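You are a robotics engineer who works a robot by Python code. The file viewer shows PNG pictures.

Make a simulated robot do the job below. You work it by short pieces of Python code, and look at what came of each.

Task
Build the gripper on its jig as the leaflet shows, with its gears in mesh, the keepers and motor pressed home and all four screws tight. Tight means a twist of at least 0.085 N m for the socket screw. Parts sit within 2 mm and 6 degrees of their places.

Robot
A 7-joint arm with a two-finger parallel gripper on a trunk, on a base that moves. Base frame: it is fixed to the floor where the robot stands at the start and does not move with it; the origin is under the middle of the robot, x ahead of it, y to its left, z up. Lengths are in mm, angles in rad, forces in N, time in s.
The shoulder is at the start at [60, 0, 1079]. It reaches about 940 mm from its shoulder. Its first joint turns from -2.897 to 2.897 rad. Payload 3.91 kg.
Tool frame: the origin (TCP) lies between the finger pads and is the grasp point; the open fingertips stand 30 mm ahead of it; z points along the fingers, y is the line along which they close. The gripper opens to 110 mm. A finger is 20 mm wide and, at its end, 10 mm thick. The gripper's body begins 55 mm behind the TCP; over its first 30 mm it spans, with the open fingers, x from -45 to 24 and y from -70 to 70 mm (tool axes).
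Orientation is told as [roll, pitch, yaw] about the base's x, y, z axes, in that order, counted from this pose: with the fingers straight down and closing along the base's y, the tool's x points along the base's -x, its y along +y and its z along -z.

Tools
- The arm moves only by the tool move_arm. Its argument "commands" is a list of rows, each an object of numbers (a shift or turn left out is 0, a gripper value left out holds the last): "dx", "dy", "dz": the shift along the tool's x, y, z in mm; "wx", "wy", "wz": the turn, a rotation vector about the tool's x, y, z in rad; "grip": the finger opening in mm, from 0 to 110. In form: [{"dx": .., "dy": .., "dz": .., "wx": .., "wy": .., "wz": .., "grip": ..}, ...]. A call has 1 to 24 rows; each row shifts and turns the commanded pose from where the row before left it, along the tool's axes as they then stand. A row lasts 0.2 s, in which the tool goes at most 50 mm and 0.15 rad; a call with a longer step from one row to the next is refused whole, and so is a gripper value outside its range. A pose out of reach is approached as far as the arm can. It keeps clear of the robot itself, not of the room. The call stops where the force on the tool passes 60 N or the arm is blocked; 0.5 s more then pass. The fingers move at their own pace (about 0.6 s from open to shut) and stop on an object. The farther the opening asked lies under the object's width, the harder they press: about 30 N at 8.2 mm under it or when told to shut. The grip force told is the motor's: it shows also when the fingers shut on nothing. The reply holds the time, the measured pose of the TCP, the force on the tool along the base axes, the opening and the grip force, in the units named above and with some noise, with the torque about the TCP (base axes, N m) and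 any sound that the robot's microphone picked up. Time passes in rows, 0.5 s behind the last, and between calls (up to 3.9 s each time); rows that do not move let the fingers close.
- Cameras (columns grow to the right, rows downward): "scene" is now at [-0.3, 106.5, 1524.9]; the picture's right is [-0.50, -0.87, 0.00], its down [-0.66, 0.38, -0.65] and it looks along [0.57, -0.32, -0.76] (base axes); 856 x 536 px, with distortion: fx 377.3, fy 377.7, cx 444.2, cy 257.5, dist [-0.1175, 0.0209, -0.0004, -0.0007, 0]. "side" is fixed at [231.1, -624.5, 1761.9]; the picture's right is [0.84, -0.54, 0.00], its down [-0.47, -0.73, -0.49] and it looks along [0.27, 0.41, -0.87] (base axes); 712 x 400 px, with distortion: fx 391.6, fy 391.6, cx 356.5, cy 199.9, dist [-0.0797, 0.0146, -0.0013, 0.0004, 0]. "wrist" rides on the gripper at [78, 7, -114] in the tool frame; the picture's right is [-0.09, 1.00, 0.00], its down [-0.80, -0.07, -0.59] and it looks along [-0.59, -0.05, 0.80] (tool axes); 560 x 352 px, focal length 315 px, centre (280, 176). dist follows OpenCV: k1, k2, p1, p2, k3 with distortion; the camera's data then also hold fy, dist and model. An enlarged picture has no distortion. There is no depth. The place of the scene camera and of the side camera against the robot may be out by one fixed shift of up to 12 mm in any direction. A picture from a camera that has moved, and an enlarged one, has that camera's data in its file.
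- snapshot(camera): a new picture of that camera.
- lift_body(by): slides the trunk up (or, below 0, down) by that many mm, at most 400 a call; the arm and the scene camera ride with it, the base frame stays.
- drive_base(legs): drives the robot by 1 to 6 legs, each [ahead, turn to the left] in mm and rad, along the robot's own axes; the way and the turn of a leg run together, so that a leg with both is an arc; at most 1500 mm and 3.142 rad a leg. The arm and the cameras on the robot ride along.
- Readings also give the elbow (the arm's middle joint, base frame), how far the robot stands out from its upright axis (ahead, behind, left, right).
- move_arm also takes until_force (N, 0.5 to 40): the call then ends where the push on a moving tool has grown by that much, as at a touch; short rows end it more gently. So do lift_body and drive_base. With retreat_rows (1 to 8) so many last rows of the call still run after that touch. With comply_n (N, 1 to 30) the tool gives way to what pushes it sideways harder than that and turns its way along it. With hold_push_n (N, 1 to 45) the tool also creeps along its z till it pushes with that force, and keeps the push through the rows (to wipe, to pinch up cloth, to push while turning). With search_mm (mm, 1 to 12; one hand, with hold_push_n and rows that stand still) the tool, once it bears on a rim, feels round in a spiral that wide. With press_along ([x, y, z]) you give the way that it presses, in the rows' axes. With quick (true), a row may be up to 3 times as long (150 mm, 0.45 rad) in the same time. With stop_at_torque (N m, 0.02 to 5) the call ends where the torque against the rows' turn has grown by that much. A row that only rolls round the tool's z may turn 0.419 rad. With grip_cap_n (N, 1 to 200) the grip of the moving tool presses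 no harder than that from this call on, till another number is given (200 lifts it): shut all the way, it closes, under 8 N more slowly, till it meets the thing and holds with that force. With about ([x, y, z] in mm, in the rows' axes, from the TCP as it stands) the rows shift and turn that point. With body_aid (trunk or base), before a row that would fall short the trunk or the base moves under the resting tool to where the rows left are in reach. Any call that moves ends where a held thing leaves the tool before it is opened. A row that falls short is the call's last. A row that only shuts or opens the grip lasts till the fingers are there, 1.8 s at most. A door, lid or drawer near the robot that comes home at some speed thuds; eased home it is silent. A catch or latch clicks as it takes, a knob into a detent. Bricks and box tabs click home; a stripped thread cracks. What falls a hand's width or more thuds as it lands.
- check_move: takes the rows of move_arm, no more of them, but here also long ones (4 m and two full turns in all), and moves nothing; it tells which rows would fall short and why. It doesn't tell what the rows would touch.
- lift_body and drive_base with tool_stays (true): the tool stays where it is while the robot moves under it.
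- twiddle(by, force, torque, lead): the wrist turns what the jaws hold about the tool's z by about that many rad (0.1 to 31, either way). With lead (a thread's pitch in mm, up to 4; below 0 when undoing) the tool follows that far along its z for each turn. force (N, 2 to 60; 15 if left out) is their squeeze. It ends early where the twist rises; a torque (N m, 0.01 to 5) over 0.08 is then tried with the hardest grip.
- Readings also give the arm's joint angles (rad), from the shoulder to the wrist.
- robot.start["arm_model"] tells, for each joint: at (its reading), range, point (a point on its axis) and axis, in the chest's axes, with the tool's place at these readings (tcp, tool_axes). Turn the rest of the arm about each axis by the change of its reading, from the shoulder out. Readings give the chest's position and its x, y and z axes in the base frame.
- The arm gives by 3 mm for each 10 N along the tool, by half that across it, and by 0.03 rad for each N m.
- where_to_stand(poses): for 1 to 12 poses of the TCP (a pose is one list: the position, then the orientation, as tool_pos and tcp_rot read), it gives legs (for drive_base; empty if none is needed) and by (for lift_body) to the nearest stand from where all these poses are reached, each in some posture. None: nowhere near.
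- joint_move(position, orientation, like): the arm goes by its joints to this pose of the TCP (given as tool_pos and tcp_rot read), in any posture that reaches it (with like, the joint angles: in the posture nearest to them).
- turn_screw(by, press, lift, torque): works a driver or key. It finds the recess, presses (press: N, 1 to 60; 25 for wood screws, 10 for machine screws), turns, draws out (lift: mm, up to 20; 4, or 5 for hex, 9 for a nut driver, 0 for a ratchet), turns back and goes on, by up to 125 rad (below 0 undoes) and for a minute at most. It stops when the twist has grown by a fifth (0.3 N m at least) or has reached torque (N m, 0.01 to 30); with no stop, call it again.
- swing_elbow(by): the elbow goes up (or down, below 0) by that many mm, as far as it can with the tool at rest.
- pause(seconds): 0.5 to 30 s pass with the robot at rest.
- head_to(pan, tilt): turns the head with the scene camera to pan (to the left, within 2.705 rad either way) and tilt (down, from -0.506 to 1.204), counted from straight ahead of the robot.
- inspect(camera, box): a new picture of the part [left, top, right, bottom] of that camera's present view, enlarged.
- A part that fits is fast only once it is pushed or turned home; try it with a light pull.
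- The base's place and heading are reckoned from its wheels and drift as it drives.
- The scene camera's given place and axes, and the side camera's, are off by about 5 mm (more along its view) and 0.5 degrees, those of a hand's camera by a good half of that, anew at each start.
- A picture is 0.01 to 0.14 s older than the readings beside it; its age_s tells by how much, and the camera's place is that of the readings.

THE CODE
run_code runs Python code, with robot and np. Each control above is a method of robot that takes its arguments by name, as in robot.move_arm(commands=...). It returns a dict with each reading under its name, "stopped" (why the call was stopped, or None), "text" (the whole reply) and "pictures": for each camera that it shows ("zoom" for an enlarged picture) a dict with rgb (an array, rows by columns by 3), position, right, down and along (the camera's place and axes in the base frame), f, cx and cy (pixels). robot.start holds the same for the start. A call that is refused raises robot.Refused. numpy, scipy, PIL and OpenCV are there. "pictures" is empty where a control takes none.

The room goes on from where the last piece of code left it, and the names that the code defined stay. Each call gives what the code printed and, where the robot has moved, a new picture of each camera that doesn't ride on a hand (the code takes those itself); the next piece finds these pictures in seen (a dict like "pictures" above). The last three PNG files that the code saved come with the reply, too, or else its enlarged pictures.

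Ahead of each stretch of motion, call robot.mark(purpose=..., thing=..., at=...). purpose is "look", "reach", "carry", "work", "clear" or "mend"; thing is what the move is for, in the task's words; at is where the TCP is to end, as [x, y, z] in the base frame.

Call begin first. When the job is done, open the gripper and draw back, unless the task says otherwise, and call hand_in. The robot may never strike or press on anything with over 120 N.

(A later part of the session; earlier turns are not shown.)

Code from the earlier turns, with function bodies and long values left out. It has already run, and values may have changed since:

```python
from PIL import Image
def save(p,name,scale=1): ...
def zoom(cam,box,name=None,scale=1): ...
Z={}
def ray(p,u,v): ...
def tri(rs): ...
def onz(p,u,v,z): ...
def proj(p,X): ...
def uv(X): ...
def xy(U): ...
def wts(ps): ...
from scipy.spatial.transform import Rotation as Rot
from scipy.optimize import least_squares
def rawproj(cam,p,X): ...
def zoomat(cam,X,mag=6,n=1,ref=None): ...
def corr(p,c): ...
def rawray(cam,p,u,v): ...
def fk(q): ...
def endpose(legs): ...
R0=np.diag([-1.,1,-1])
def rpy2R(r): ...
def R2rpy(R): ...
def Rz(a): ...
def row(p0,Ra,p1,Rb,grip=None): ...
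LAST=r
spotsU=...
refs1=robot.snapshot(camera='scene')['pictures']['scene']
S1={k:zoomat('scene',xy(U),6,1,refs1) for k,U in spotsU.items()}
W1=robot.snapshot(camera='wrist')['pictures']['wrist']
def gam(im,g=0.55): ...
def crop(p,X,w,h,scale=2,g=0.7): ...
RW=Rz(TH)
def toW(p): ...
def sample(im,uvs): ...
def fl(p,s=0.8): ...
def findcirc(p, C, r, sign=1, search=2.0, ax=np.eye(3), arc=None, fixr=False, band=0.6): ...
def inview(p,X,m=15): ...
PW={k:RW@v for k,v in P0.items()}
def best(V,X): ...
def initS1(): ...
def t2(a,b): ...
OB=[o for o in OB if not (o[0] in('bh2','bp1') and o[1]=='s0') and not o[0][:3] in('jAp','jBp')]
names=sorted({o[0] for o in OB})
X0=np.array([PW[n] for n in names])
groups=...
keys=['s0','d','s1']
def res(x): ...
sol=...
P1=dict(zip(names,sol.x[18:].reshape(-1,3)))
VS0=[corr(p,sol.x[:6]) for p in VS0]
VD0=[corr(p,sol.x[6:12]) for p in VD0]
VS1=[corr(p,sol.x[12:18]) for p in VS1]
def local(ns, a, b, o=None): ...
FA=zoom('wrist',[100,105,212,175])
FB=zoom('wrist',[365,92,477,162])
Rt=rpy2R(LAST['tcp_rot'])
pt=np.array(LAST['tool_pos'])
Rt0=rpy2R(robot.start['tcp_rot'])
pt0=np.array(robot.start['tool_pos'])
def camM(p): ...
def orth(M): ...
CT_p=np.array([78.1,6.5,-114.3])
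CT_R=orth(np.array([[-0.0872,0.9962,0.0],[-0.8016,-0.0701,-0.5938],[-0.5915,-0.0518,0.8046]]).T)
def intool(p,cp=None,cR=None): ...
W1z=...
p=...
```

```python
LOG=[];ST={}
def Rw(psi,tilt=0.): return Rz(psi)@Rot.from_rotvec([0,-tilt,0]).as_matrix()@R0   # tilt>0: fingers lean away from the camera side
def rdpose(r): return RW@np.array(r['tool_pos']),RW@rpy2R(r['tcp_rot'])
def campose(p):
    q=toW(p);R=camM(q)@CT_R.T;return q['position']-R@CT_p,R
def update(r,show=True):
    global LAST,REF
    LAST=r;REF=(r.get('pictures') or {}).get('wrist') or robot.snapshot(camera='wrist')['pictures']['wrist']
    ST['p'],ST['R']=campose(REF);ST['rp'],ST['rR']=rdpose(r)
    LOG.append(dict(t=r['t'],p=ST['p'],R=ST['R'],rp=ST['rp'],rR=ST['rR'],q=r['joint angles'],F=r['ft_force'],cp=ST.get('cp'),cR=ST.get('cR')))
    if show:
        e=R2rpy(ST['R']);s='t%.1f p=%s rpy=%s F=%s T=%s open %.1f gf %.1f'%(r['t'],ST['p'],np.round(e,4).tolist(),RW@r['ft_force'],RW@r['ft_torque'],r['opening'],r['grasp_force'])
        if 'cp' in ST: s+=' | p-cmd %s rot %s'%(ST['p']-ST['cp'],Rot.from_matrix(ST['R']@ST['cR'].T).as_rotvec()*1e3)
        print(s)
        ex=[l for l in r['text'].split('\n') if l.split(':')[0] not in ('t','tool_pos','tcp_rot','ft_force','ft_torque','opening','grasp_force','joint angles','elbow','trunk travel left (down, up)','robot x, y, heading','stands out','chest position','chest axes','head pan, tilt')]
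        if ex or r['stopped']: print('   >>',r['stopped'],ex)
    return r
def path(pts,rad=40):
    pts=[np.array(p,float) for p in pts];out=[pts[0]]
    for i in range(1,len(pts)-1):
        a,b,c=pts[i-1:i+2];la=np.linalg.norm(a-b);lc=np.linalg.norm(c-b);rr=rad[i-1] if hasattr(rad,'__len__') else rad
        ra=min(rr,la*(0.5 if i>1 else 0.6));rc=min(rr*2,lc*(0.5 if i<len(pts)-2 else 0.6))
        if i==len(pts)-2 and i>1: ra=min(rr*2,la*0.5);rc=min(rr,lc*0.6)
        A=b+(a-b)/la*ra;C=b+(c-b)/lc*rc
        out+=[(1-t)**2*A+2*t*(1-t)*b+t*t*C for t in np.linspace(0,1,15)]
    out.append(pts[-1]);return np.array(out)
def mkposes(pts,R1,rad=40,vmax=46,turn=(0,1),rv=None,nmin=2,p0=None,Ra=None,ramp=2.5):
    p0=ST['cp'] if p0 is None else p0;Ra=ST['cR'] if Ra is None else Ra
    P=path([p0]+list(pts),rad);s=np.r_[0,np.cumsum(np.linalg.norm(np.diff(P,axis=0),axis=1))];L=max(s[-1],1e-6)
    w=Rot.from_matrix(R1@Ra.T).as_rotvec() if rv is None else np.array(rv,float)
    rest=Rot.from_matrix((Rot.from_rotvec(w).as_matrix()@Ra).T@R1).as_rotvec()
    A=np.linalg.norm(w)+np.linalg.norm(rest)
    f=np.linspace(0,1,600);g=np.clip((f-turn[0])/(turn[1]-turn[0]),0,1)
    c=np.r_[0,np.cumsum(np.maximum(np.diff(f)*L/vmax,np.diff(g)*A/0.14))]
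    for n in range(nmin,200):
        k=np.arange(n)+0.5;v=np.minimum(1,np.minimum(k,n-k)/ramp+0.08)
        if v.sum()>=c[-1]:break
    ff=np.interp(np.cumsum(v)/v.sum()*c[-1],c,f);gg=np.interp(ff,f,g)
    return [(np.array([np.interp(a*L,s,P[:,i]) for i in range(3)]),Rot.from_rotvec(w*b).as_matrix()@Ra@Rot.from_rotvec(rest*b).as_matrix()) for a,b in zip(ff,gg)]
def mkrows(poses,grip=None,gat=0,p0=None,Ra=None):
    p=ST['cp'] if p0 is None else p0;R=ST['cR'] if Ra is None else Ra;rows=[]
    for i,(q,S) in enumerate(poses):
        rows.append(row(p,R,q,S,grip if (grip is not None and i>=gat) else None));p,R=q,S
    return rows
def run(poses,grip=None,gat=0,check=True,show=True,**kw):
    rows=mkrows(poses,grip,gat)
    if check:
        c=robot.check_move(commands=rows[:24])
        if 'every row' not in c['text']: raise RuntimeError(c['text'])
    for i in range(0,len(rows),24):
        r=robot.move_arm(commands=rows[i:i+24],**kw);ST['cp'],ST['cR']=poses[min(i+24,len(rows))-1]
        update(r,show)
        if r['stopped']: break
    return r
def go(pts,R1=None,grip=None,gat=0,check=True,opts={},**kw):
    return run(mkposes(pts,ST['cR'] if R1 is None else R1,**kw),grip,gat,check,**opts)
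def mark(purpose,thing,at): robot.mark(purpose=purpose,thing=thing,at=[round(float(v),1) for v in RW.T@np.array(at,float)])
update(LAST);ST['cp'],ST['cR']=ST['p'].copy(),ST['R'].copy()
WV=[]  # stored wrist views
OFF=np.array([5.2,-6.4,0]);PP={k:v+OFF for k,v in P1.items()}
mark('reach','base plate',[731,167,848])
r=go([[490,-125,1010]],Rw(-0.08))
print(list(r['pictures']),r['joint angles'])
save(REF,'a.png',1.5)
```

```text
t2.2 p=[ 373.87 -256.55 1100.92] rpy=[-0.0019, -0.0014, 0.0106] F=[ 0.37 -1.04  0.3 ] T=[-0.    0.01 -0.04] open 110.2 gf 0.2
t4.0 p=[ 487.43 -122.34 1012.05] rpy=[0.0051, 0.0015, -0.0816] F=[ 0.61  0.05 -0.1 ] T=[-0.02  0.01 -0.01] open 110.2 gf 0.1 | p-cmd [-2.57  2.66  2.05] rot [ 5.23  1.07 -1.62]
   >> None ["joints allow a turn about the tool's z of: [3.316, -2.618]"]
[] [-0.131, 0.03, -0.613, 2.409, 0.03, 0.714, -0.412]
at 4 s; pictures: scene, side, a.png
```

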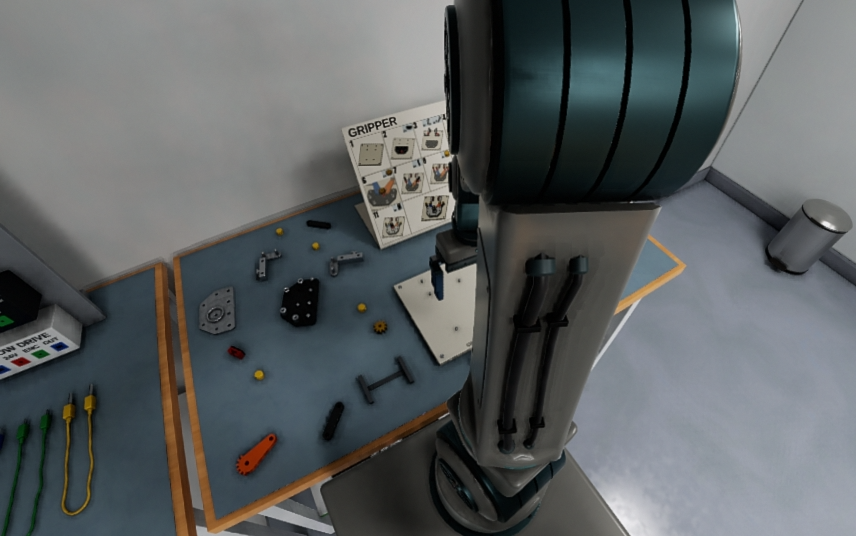

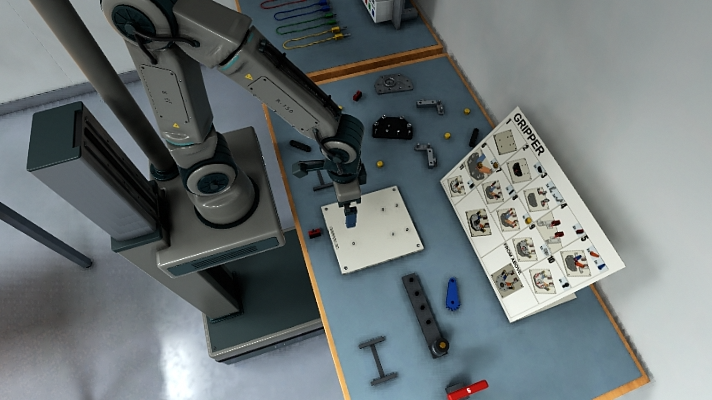

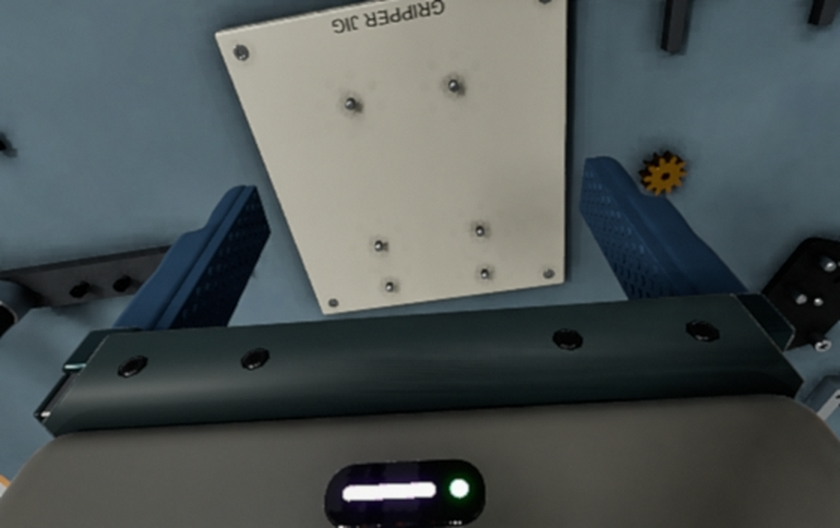

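```python
print(ST['p'],ST['rp'],R2rpy(ST['R'])*1e3,R2rpy(ST['rR'])*1e3)
r2=robot.snapshot(camera='wrist')['pictures']['wrist'];print(campose(r2)[0],R2rpy(campose(r2)[1])*1e3,r2['age_s'],REF['age_s'])
print(LAST['text'])
def wz(X,mag=6,n=1):
    p=toW(zoomat('wrist',RW.T@np.array(X,float),mag,n,REF));p['id']=len(LOG)-1;return p
JO=(PP['jig1']+PP['jig2'])/2+[73,0,-0.5]
jp={'jp1':(-34,32),'jp2':(-34,-32),'jp3':(72.2,38),'jp4':(112.2,38),'jp5':(72.2,-38),'jp6':(112.2,-38)}
V2={n:wz(PP[n]) for n in ('jig1','jig2','jig3','jig4','gear')}
for n,a in jp.items():V2[n]=wz(JO+[a[0],a[1],3])
for n,r in (('jig1',4.8),('jig2',4.8),('jig3',4.8),('jig4',4.8),('gear',3.2)):
    c=findcirc(V2[n],PP[n],r,1,5);c=findcirc(V2[n],c[0],c[1],1,0.5);print(n,c[0]-PP[n],np.round(c[1:],2))
save(np.vstack([np.hstack([crop(V2[n],JO+[*jp[n],3],400,350,4,0.8) for n in ('jp1','jp2','jp3')]),np.hstack([crop(V2[n],PP[n],400,350,4 if n!='gear' else 2,0.8) for n in ('jig2','jig4','gear')])]),'a.png')
```

```text
[ 487.43 -122.34 1012.05] [ 487.07 -122.72 1010.2 ] [  5.13   1.48 -81.61] [  4.    4.  -79.4]
[ 487.43 -122.34 1012.05] [  5.13   1.48 -81.61] 0.067 0.067
t: 4.0
tool_pos: [440.7, -241.0, 1010.2]
tcp_rot: [0.004, 0.004, -0.333]
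ft_force: [0.6, -0.1, -0.1]
ft_torque: [-0.02, 0.02, -0.01]
opening: 110.2
grasp_force: 0.1
joint angles: [-0.131, 0.03, -0.613, 2.409, 0.03, 0.714, -0.412]
elbow: [252.8, -69.5, 1457.8]
joints allow a turn about the tool's z of: [3.316, -2.618]
trunk travel left (down, up): [-524.0, 86.0]
robot x, y, heading: [155.8, -29.8, -0.238]
stands out: [389.0, 250.0, 258.0, 258.0]
chest position: [155.6, -29.3, 1078.8]
chest axes: [[0.971, -0.239, 0.0001], [0.239, 0.971, 0.0], [-0.0001, 0.0, 1.0]]
head pan, tilt: [-0.518, 0.86]
jig1 [-0.81  3.1   0.  ] [ 4.27  0.38 50.32]
jig2 [-1.41  2.86  0.  ] [ 4.79  0.27 75.89]
jig3 [-0.29  2.26  0.  ] [ 5.    0.15 64.89]
jig4 [-0.13  3.13  0.  ] [ 4.88  0.14 50.94]
gear [-0.7   3.33  0.  ] [ 3.24  0.02 44.15]
at 4 s; pictures: a.png
```

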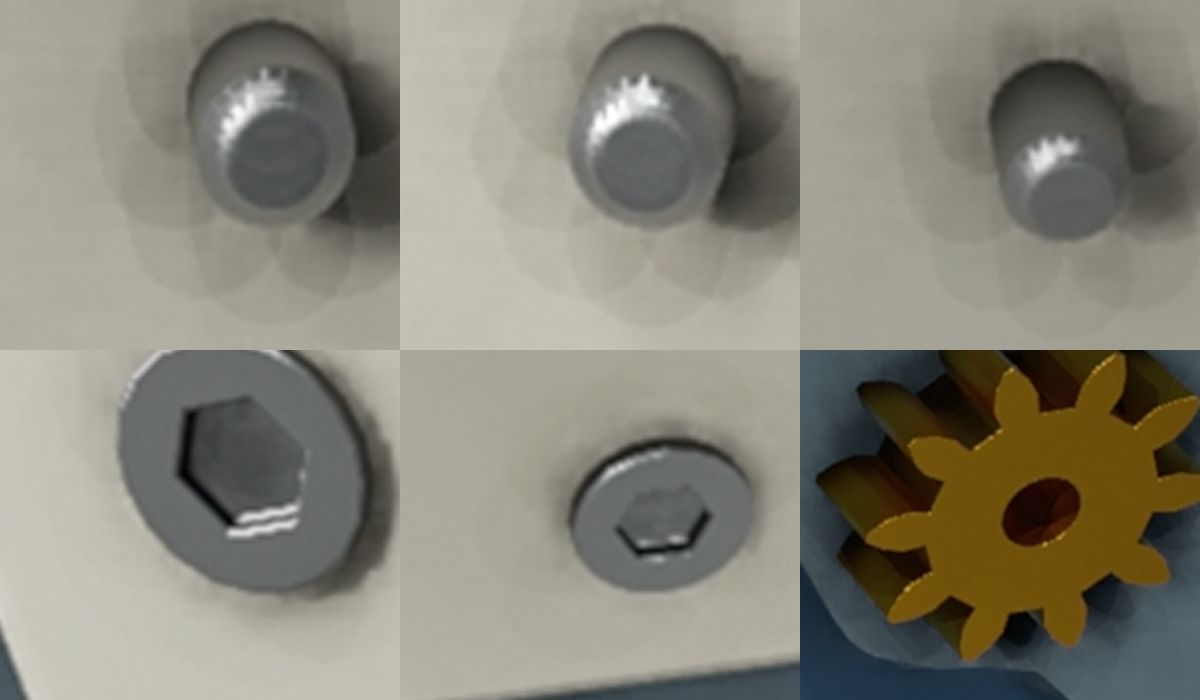

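```python
def fkW(r):
    T=fk(r['joint angles']);A=np.array(r['chest axes']).T
    return RW@(np.array(r['chest position'])+A@T[:3,3]),RW@A@T[:3,:3]
a,b=fkW(LAST);print('fk',a,R2rpy(b)*1e3)
print('cam',ST['p'],R2rpy(ST['R'])*1e3);print('read',ST['rp'],R2rpy(ST['rR'])*1e3)
r1={'joint angles':[0.054,-0.199,-0.894,2.251,-0.182,1.025,-0.841],'chest position':[156.1,-29.5,1078.8],'chest axes':[[0.9712,-0.2383,-0.0005],[0.2383,0.9712,0.0],[0.0005,-0.0001,1.0]]}
a,b=fkW(r1);print('prev fk',a,R2rpy(b)*1e3,'cam',LOG[0]['p'],R2rpy(LOG[0]['R'])*1e3,'read',LOG[0]['rp'],R2rpy(LOG[0]['rR'])*1e3)
# full resection of this view against the fitted points
def resect(items,prior=1e-3):
    f=lambda c:np.r_[np.concatenate([proj(corr(p,c),X)-q for p,X,q in items]),c[:3]*prior,c[3:]*prior*300]
    s=least_squares(f,np.zeros(6),x_scale=[1,1,1,1e-3,1e-3,1e-3]);return s.x,s.fun[:-6]
it=[]
for n,r in (('jig2',4.8),('jig3',4.8),('jig4',4.8),('gear',3.2)):
    c=findcirc(V2[n],PP[n],r,1,5);c=findcirc(V2[n],c[0],c[1],1,0.5);it.append((V2[n],PP[n],proj(V2[n],c[0])))
for n,r in (('post4',3.15),('bp4',3.45),('post3',3.15)):
    p=wz(PP[n]);c=findcirc(p,PP[n]+[-.7,3,0],r,1 if 'post' in n else -1,2);print(n,c[0]-PP[n],c[1:])
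c,e=resect(it);print(c*[1,1,1,1e3,1e3,1e3],e)
```

```text
fk [ 488.83 -122.76 1011.5 ] [  4.41   4.41 -80.24]
cam [ 487.43 -122.34 1012.05] [  5.13   1.48 -81.61]
read [ 487.07 -122.72 1010.2 ] [  4.    4.  -79.4]
prev fk [ 374.93 -255.21 1100.55] [ 0.75  1.89 11.24] cam [ 373.87 -256.55 1100.92] [-1.89 -1.42 10.65] read [ 374.29 -255.57 1100.9 ] [-0.  -1.  10.6]
post4 [-0.44  1.86  0.  ] (np.float64(3.48412419709674), np.float64(0.3480609098727962), 0.86632239818573)
bp4 [0.3  4.02 0.  ] (np.float64(3.6134849889498426), np.float64(0.11165718699791544), 86.04933166503906)
post3 [-0.35  2.78  0.  ] (np.float64(2.7815534479886423), np.float64(0.29328275333819703), 0.6109863519668579)
[ 3.31 -2.83  0.13 -0.35  6.54  0.55] [-0.   -0.02  0.06  0.03 -0.09  0.01  0.03 -0.01]
at 4 s; pictures: 186_zoom.png, 187_zoom.png, 188_zoom.png
```

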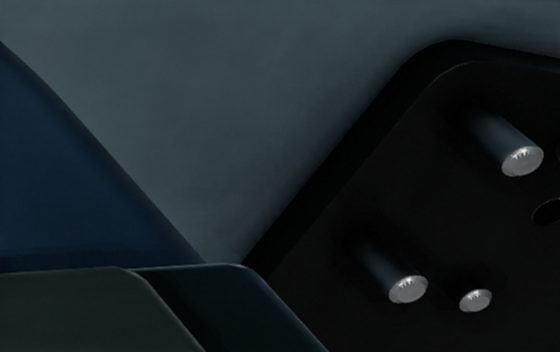

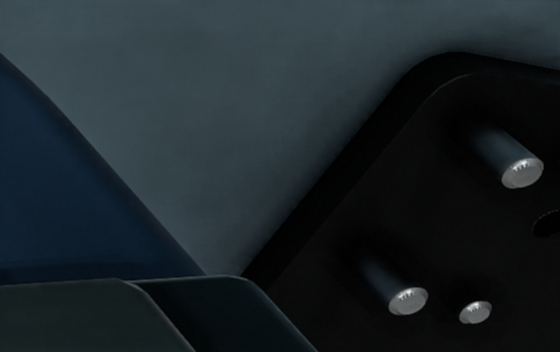

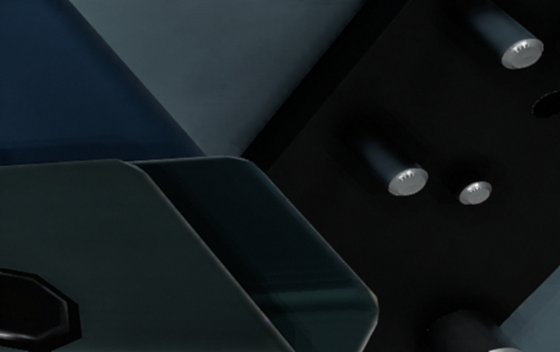

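```python
def nopic(): Image.new('RGB',(8,8)).save('n.png')
refs2=robot.snapshot(camera='scene')['pictures']['scene']
print(refs1['position'],refs2['position'],refs1['right']*1e3,refs2['right']*1e3,refs1['along']*1e3,refs2['along']*1e3)
for k,n,r in (('cover','cov_p1',3.85),('orange','o1',3.9),('gear','gear',3.2),('jawB','jB2',3.4)):
    a=toW(S1[k]);b=toW(zoomat('scene',xy(spotsU[k]),6,1,refs2))
    ca=findcirc(a,PP[n],r,1,12)[0];cb=findcirc(b,PP[n],r,1,12)[0]
    print(n,ca-PP[n],cb-PP[n],proj(a,ca)-[a['cx'],a['cy']],proj(b,cb)-[b['cx'],b['cy']],a['f'],b['f'])
nopic()
```

```text
[ 180.1   74.4 1524.9] [ 179.4   74.6 1524.9] [-688.5 -725.2    0.2] [-689.1 -724.7    0. ] [ 472.4 -448.8 -758.5] [ 472.5 -449.3 -758.2]
cov_p1 [-6.06  8.91  0.  ] [-6.2   9.01  0.  ] [-1160.97   179.56] [-1162.14   180.61] 1951.8 1951.8
o1 [-6.21  8.26  0.  ] [-6.54  8.31  0.  ] [-1013.96  1057.51] [-1014.56  1058.62] 1811.1 1811.1
gear [-4.9   7.11  0.  ] [-5.16  7.15  0.  ] [-372.18  398.82] [-373.21  399.34] 2184.3 2184.3
jB2 [-4.95  7.96  0.  ] [-5.14  8.09  0.  ] [-504.09  -13.95] [-501.77  -13.06] 2209.5 2192.9
at 4 s; pictures: n.png
```

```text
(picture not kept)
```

```python
def go(pts,R1=None,grip=None,gat=0,check=True,opts={},settle=1,**kw):
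    ps=mkposes(pts,ST['cR'] if R1 is None else R1,**kw);return run(ps+[ps[-1]]*settle,grip,gat,check,**opts)
r=go([[731,166.8,935],[731,166.8,888]],Rw(-0.372),grip=98,rad=25,turn=(0,0.8))
a,b=fkW(LAST);print('fk',a,R2rpy(b)*1e3,'read',ST['rp'],R2rpy(ST['rR'])*1e3,REF['age_s'])
save(gam(REF['rgb'],0.7),'a.png',1.8)
```

```text
t6.8 p=[727.73 171.12 888.07] rpy=[0.0014, 0.0041, -0.3726] F=[-0.22  0.05 -0.6 ] T=[-0.03 -0.02 -0.05] open 97.9 gf 0.0 | p-cmd [-3.27  4.32  0.07] rot [ 2.82  3.33 -0.58]
   >> None ["joints allow a turn about the tool's z of: [3.142, -4.538]"]
fk [728.73 170.74 888.1 ] [   1.75    4.39 -373.57] read [727.22 171.54 887.4 ] [  -0.     5.  -373.4] 0.093
at 7 s; pictures: scene, side, a.png
```

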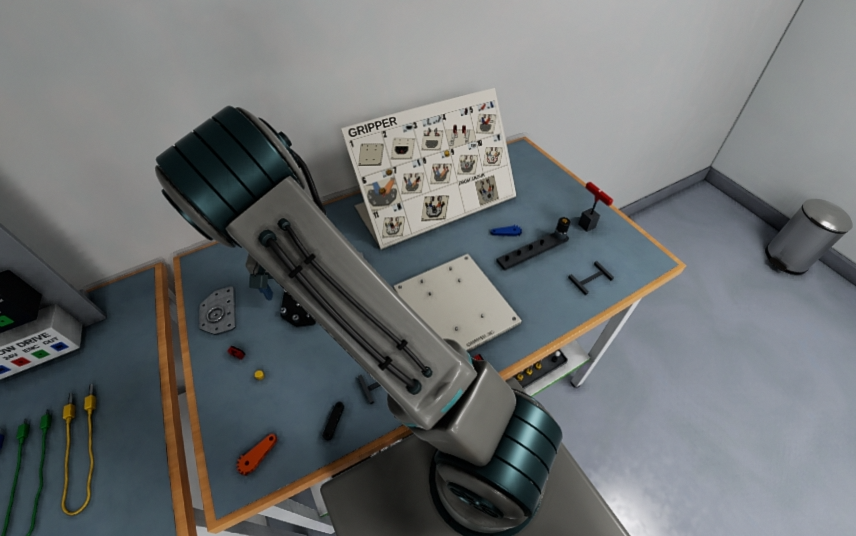

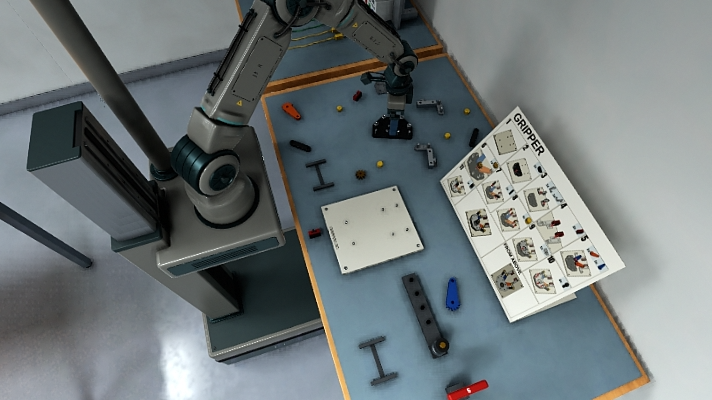

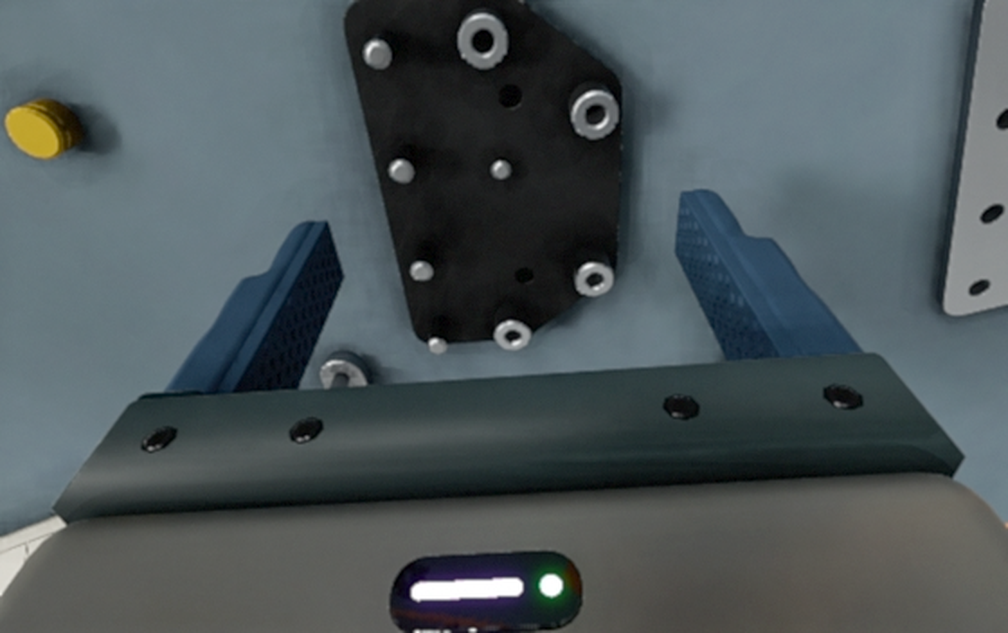

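```python
refs3=robot.snapshot(camera='scene')['pictures']['scene']
S3={k:zoomat('scene',xy(U),6,2,refs3) for k,U in {'key':(600,-572,880),'rack':(599,-400,835),'jigF':(620,-137,828),'jigN':(480,-150,828),'blue':(685,-368,822)}.items()}
V3={};it3=[]
for n,r,s in [('post4',3.15,1),('post3',3.15,1),('post2',3.15,1),('post1',3.15,1),('bp1',3.45,-1),('bp2',3.45,-1),('bp3',3.45,-1),('bp4',3.45,-1),('bpg',2.9,-1),('bh1',3.4,1),('bh2',3.4,1),('k3',7.9,0),('cov_p1',3.85,1),('cov_p2',3.85,1)]:
    p=V3[n]=wz(PP[n],5);c=findcirc(p,PP[n],r,s,4);c=findcirc(p,c[0],c[1],s,0.4);print(n,c[0]-PP[n],np.round(c[1:],2))
save(np.vstack([np.hstack([gam(V3[n]['rgb'],0.7) for n in ('post4','bp3')]),np.hstack([gam(V3[n]['rgb'],0.7) for n in ('post2','k3')])]),'a.png',1.1)
save(np.hstack([crop(toW(S3['key']),(600,-567,885),600,800,1.8),crop(toW(S3['rack']),(600,-420,835),800,800,1.8)]),'b.png')
```

```text
post4 [-1.9   2.14  0.  ] [ 3.16  0.01 72.33]
post3 [-1.86  2.19  0.  ] [ 3.17  0.01 57.29]
post2 [-1.88  2.05  0.  ] [ 3.36  0.21 72.68]
post1 [-1.74  2.15  0.  ] [ 3.2   0.05 75.08]
bp1 [-1.6   2.11  0.  ] [ 3.27  0.24 41.98]
bp2 [-1.95  1.97  0.  ] [ 3.47  0.14 62.2 ]
bp3 [-1.97  1.92  0.  ] [ 3.54  0.02 71.56]
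bp4 [-1.76  2.09  0.  ] [ 3.35  0.24 81.38]
bpg [-1.95  2.35  0.  ] [ 2.66  0.12 50.84]
bh1 [-1.69  2.02  0.  ] [3.45 0.11 7.51]
bh2 [-1.7   2.04  0.  ] [ 3.41  0.11 15.46]
k3 [-1.85  1.97  0.  ] [ 8.03  0.03 53.37]
cov_p1 [-1.6   2.33  0.  ] [ 3.9   0.04 87.89]
cov_p2 [-1.73  2.24  0.  ] [ 3.89  0.06 91.2 ]
at 7 s; pictures: a.png, b.png
```

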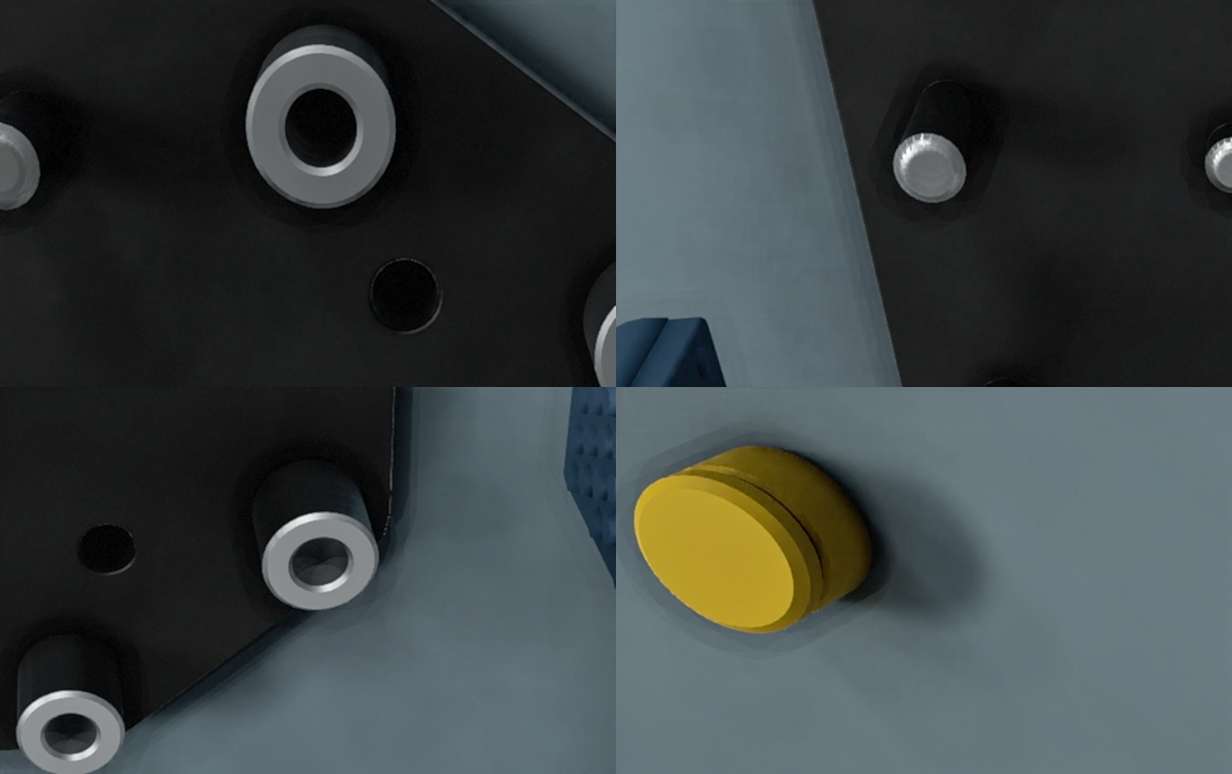

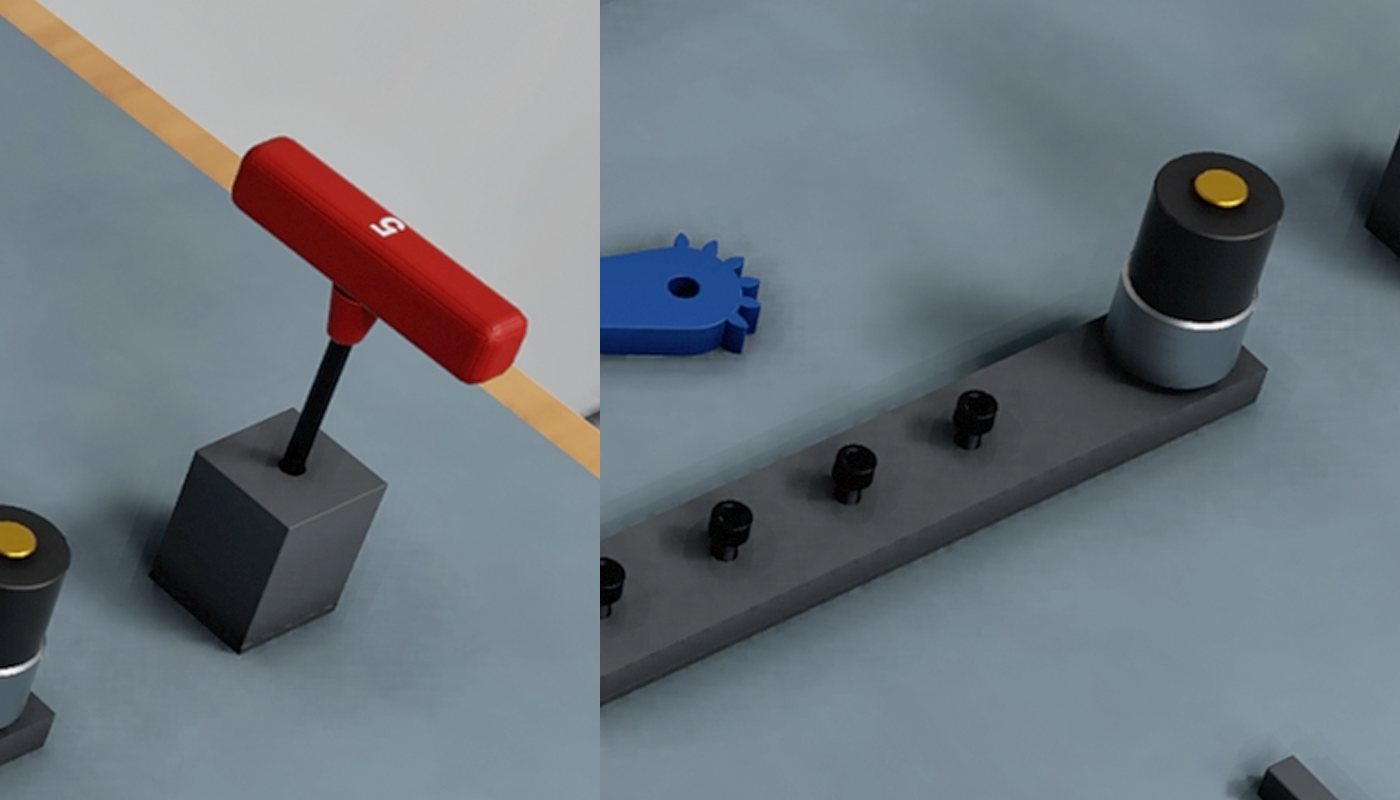

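```python
def sync(): ST['cp'],ST['cR']=ST['p'].copy(),ST['R'].copy()
def line(d,n,R=None):
    return [(ST['cp']+np.array(d,float)*(i+1)/n,ST['cR'] if R is None else R) for i in range(n)]
PP={k:v+[-1.8,2.1,0] for k,v in PP.items()};JO=JO+[-1.8,2.1,0]
sync()
r=go([[729.3,169,865],[729.3,169,851.5]],Rw(-0.372),grip=90,rad=10,turn=(0,0.6),vmax=20,settle=0)
r=run(line([0,0,-7.2],9),until_force=3)
print(r['text']);nopic()
```

```text
t8.1 p=[731.09 169.43 851.34] rpy=[0.0, -0.0056, -0.3743] F=[ 0.66 -0.14  0.5 ] T=[-0.01 -0.    0.02] open 90.1 gf 0.1 | p-cmd [ 1.79  0.43 -0.16] rot [-2.03 -5.27 -2.25]
   >> None ["joints allow a turn about the tool's z of: [3.142, -4.538]"]
t9.4 p=[732.15 167.78 850.23] rpy=[-0.0023, -0.0053, -0.3721] F=[-0.05  0.19  1.1 ] T=[ 0.02  0.01 -0.04] open 90.1 gf 0.0 | p-cmd [ 2.85 -1.22  5.93] rot [-4.08 -4.05 -0.09]
   >> stopped in row 4: the force on the tool changed by as much as was asked; the commanded pose now lies on the row's line, as far along as the tool got ["joints allow a turn about the tool's z of: [3.142, -4.363]", "stopped in row 4: the force on the tool changed by as much as was asked; the commanded pose now lies on the row's line, as far along as the tool got"]
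t: 9.4
tool_pos: [750.8, -20.5, 850.6]
tcp_rot: [-0.001, -0.004, -0.627]
ft_force: [0.0, 0.2, 1.1]
ft_torque: [0.02, 0.01, -0.04]
opening: 90.1
grasp_force: 0.0
joint angles: [-0.503, 0.829, -0.304, 1.703, 0.361, 0.661, 0.389]
elbow: [511.0, 25.6, 1307.7]
joints allow a turn about the tool's z of: [3.142, -4.363]
trunk travel left (down, up): [-524.0, 86.0]
robot x, y, heading: [155.8, -29.8, -0.238]
stands out: [625.0, 250.0, 258.0, 258.0]
chest position: [155.8, -29.3, 1078.8]
chest axes: [[0.971, -0.239, 0.0], [0.239, 0.971, -0.0001], [0.0, 0.0001, 1.0]]
head pan, tilt: [-0.518, 0.86]
stopped in row 4: the force on the tool changed by as much as was asked; the commanded pose now lies on the row's line, as far along as the tool got
at 9 s; pictures: scene, side, n.png
```

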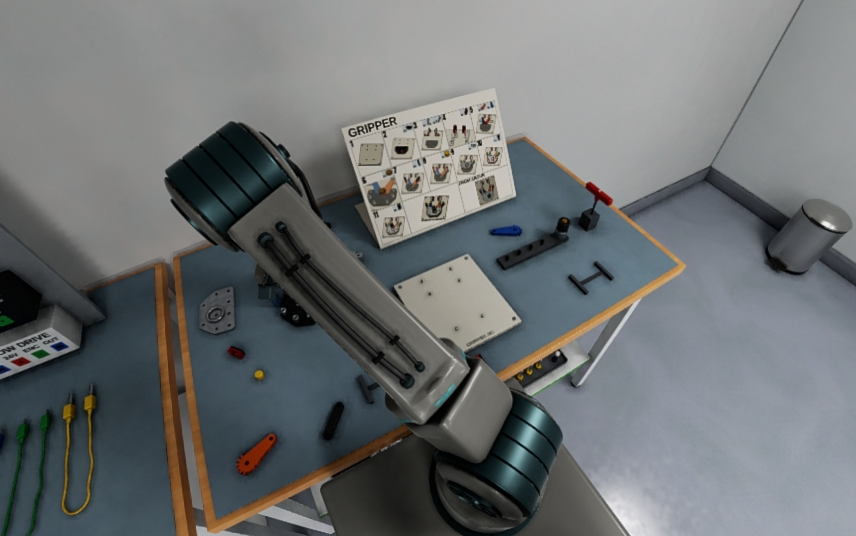

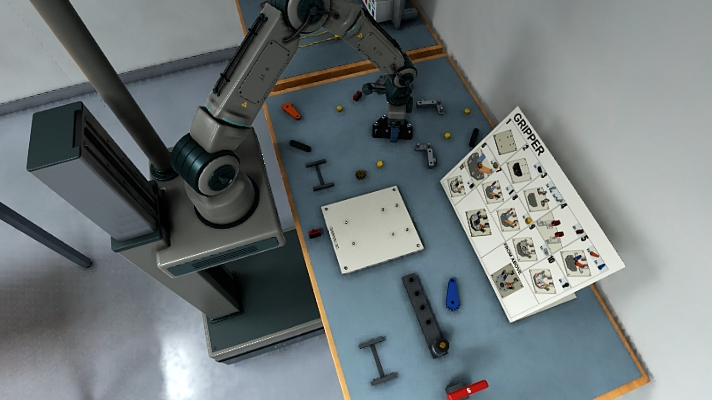

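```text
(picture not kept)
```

```python
def meas(feats,search=3,mag=5,verbose=True):
    out=[]
    for n,X,r,s in feats:
        X=np.array(X,float)
        if not inview(toW(REF),X,4): continue
        p=wz(X,mag);c=findcirc(p,X,r,s,search);c=findcirc(p,c[0],c[1],s,0.3)
        if verbose:print('  ',n,c[0]-X,np.round(c[1:],2))
        out.append(dict(n=n,p=p,X=X,c=c[0],r=c[1],e=c[2],g=c[3],q=proj(p,c[0])))
    return out
m=meas([(n,PP[n],r,s) for n,r,s in [('post4',3.17,1),('post3',3.17,1),('post2',3.17,1),('bp3',3.5,-1),('bh1',3.4,1),('bh2',3.4,1),('k3',8,0),('cov_p4',3.88,1),('cov_p3',3.88,1),('cov_p2',3.88,1)]])
a,b=fkW(LAST);print('fk',a,R2rpy(b)*1e3,'read',ST['rp'],R2rpy(ST['rR'])*1e3,'cam',ST['p'],R2rpy(ST['R'])*1e3)
save(gam(REF['rgb'],0.7),'a.png',1.8)
```

```text
post4 [ 0.12 -0.7   0.  ] [ 3.17  0.01 87.04]
   post3 [ 0.15 -0.66  0.  ] [ 3.18  0.01 58.15]
   post2 [ 0.19 -0.73  0.  ] [ 3.25  0.1  83.7 ]
   bp3 [ 0.11 -1.01  0.  ] [ 3.54  0.02 75.19]
   bh1 [ 0.42 -0.86  0.  ] [3.43 0.1  7.19]
   bh2 [ 0.31 -0.83  0.  ] [ 3.42  0.1  14.42]
fk [733.41 168.08 850.51] [  -0.75   -5.47 -371.35] read [731.93 168.52 850.6 ] [  -1.    -4.  -373.4] cam [732.15 167.78 850.23] [  -2.33   -5.26 -372.08]
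at 9 s; pictures: a.png
```

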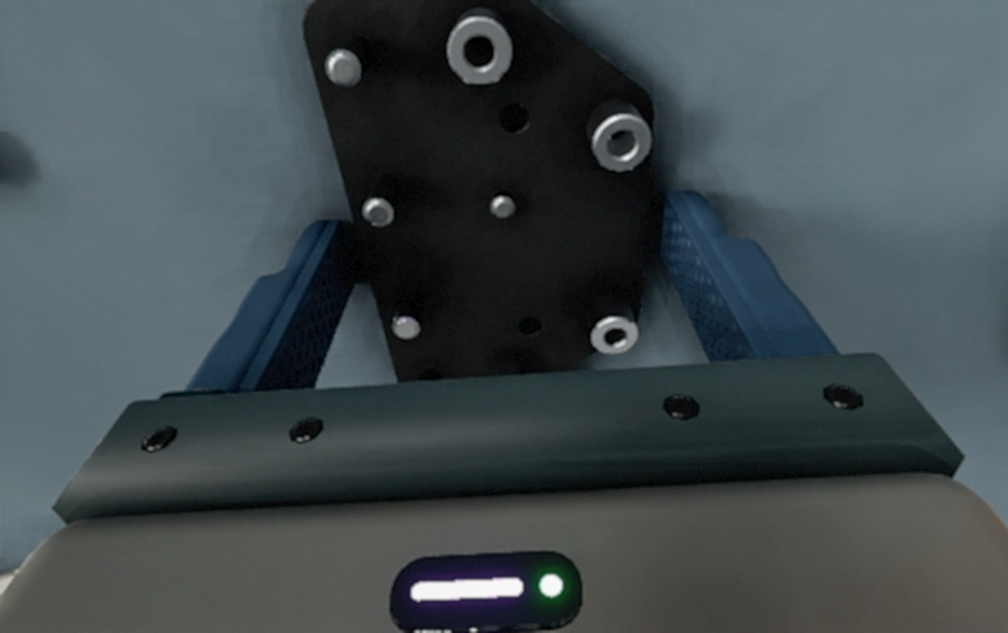

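```python
ZT=816.6;TIP=33.3
ST['cp']=np.array([731.2,168.6,850.2]);ST['cR']=Rw(-0.372)
def grip(g,lift=0,**kw):
    rows=[]
    if lift: rows=mkrows(line([0,0,lift],1));ST['cp']=ST['cp']+[0,0,lift]
    return update(robot.move_arm(commands=rows+[dict(grip=g)],**kw))
r=grip(66,0.7)
m=meas([(n,PP[n],r,s) for n,r,s in [('post4',3.17,1),('post3',3.17,1),('post2',3.17,1),('bp3',3.5,-1),('bh1',3.4,1),('bh2',3.4,1)]])
assert 74<r['opening']<82
mark('carry','base plate',JO+[-28,0,34])
tg=np.array([JO[0]-28,JO[1]+2.6,828.6+TIP+0.7+16])
r=go([ST['cp']+[0,0,60],tg+[0,0,35],tg],Rw(np.pi/2),rad=[20,15],turn=(0.08,0.88))
print(r['joint angles'])
save(gam(REF['rgb'],0.7),'a.png',1.8)
```

```text
t10.1 p=[731.56 166.35 850.38] rpy=[-0.0013, -0.0035, -0.3729] F=[0.14 0.24 0.3 ] T=[-0.07  0.06  0.04] open 80.1 gf 30.4 | p-cmd [ 0.36 -2.25 -0.52] rot [-2.48 -2.82 -0.86]
   >> None ["joints allow a turn about the tool's z of: [3.142, -4.363]"]
   post4 [-0.2  -1.65  0.  ] [ 3.15  0.   86.76]
   post3 [-0.29 -1.73  0.  ] [ 3.16  0.01 51.34]
   post2 [-0.57 -1.74  0.  ] [ 3.23  0.09 85.23]
   bp3 [-0.37 -1.79  0.  ] [ 3.52  0.02 73.28]
   bh1 [-0.32 -1.73  0.  ] [ 3.39  0.08 10.36]
   bh2 [-0.13 -1.85  0.  ] [ 3.44  0.12 17.35]
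t14.2 p=[ 501.88 -134.81  880.35] rpy=[0.0, 0.0046, 1.5715] F=[ 0.15 -0.58 -2.4 ] T=[0.01 0.01 0.04] open 80.2 gf 29.9 | p-cmd [ 0.76 -2.28  1.75] rot [-4.55  0.05  0.67]
   >> None ["joints allow a turn about the tool's z of: [6.283, -2.094]"]
[0.588, 0.415, 0.113, 2.45, -0.183, 0.281, -1.868]
at 14 s; pictures: scene, side, a.png
```

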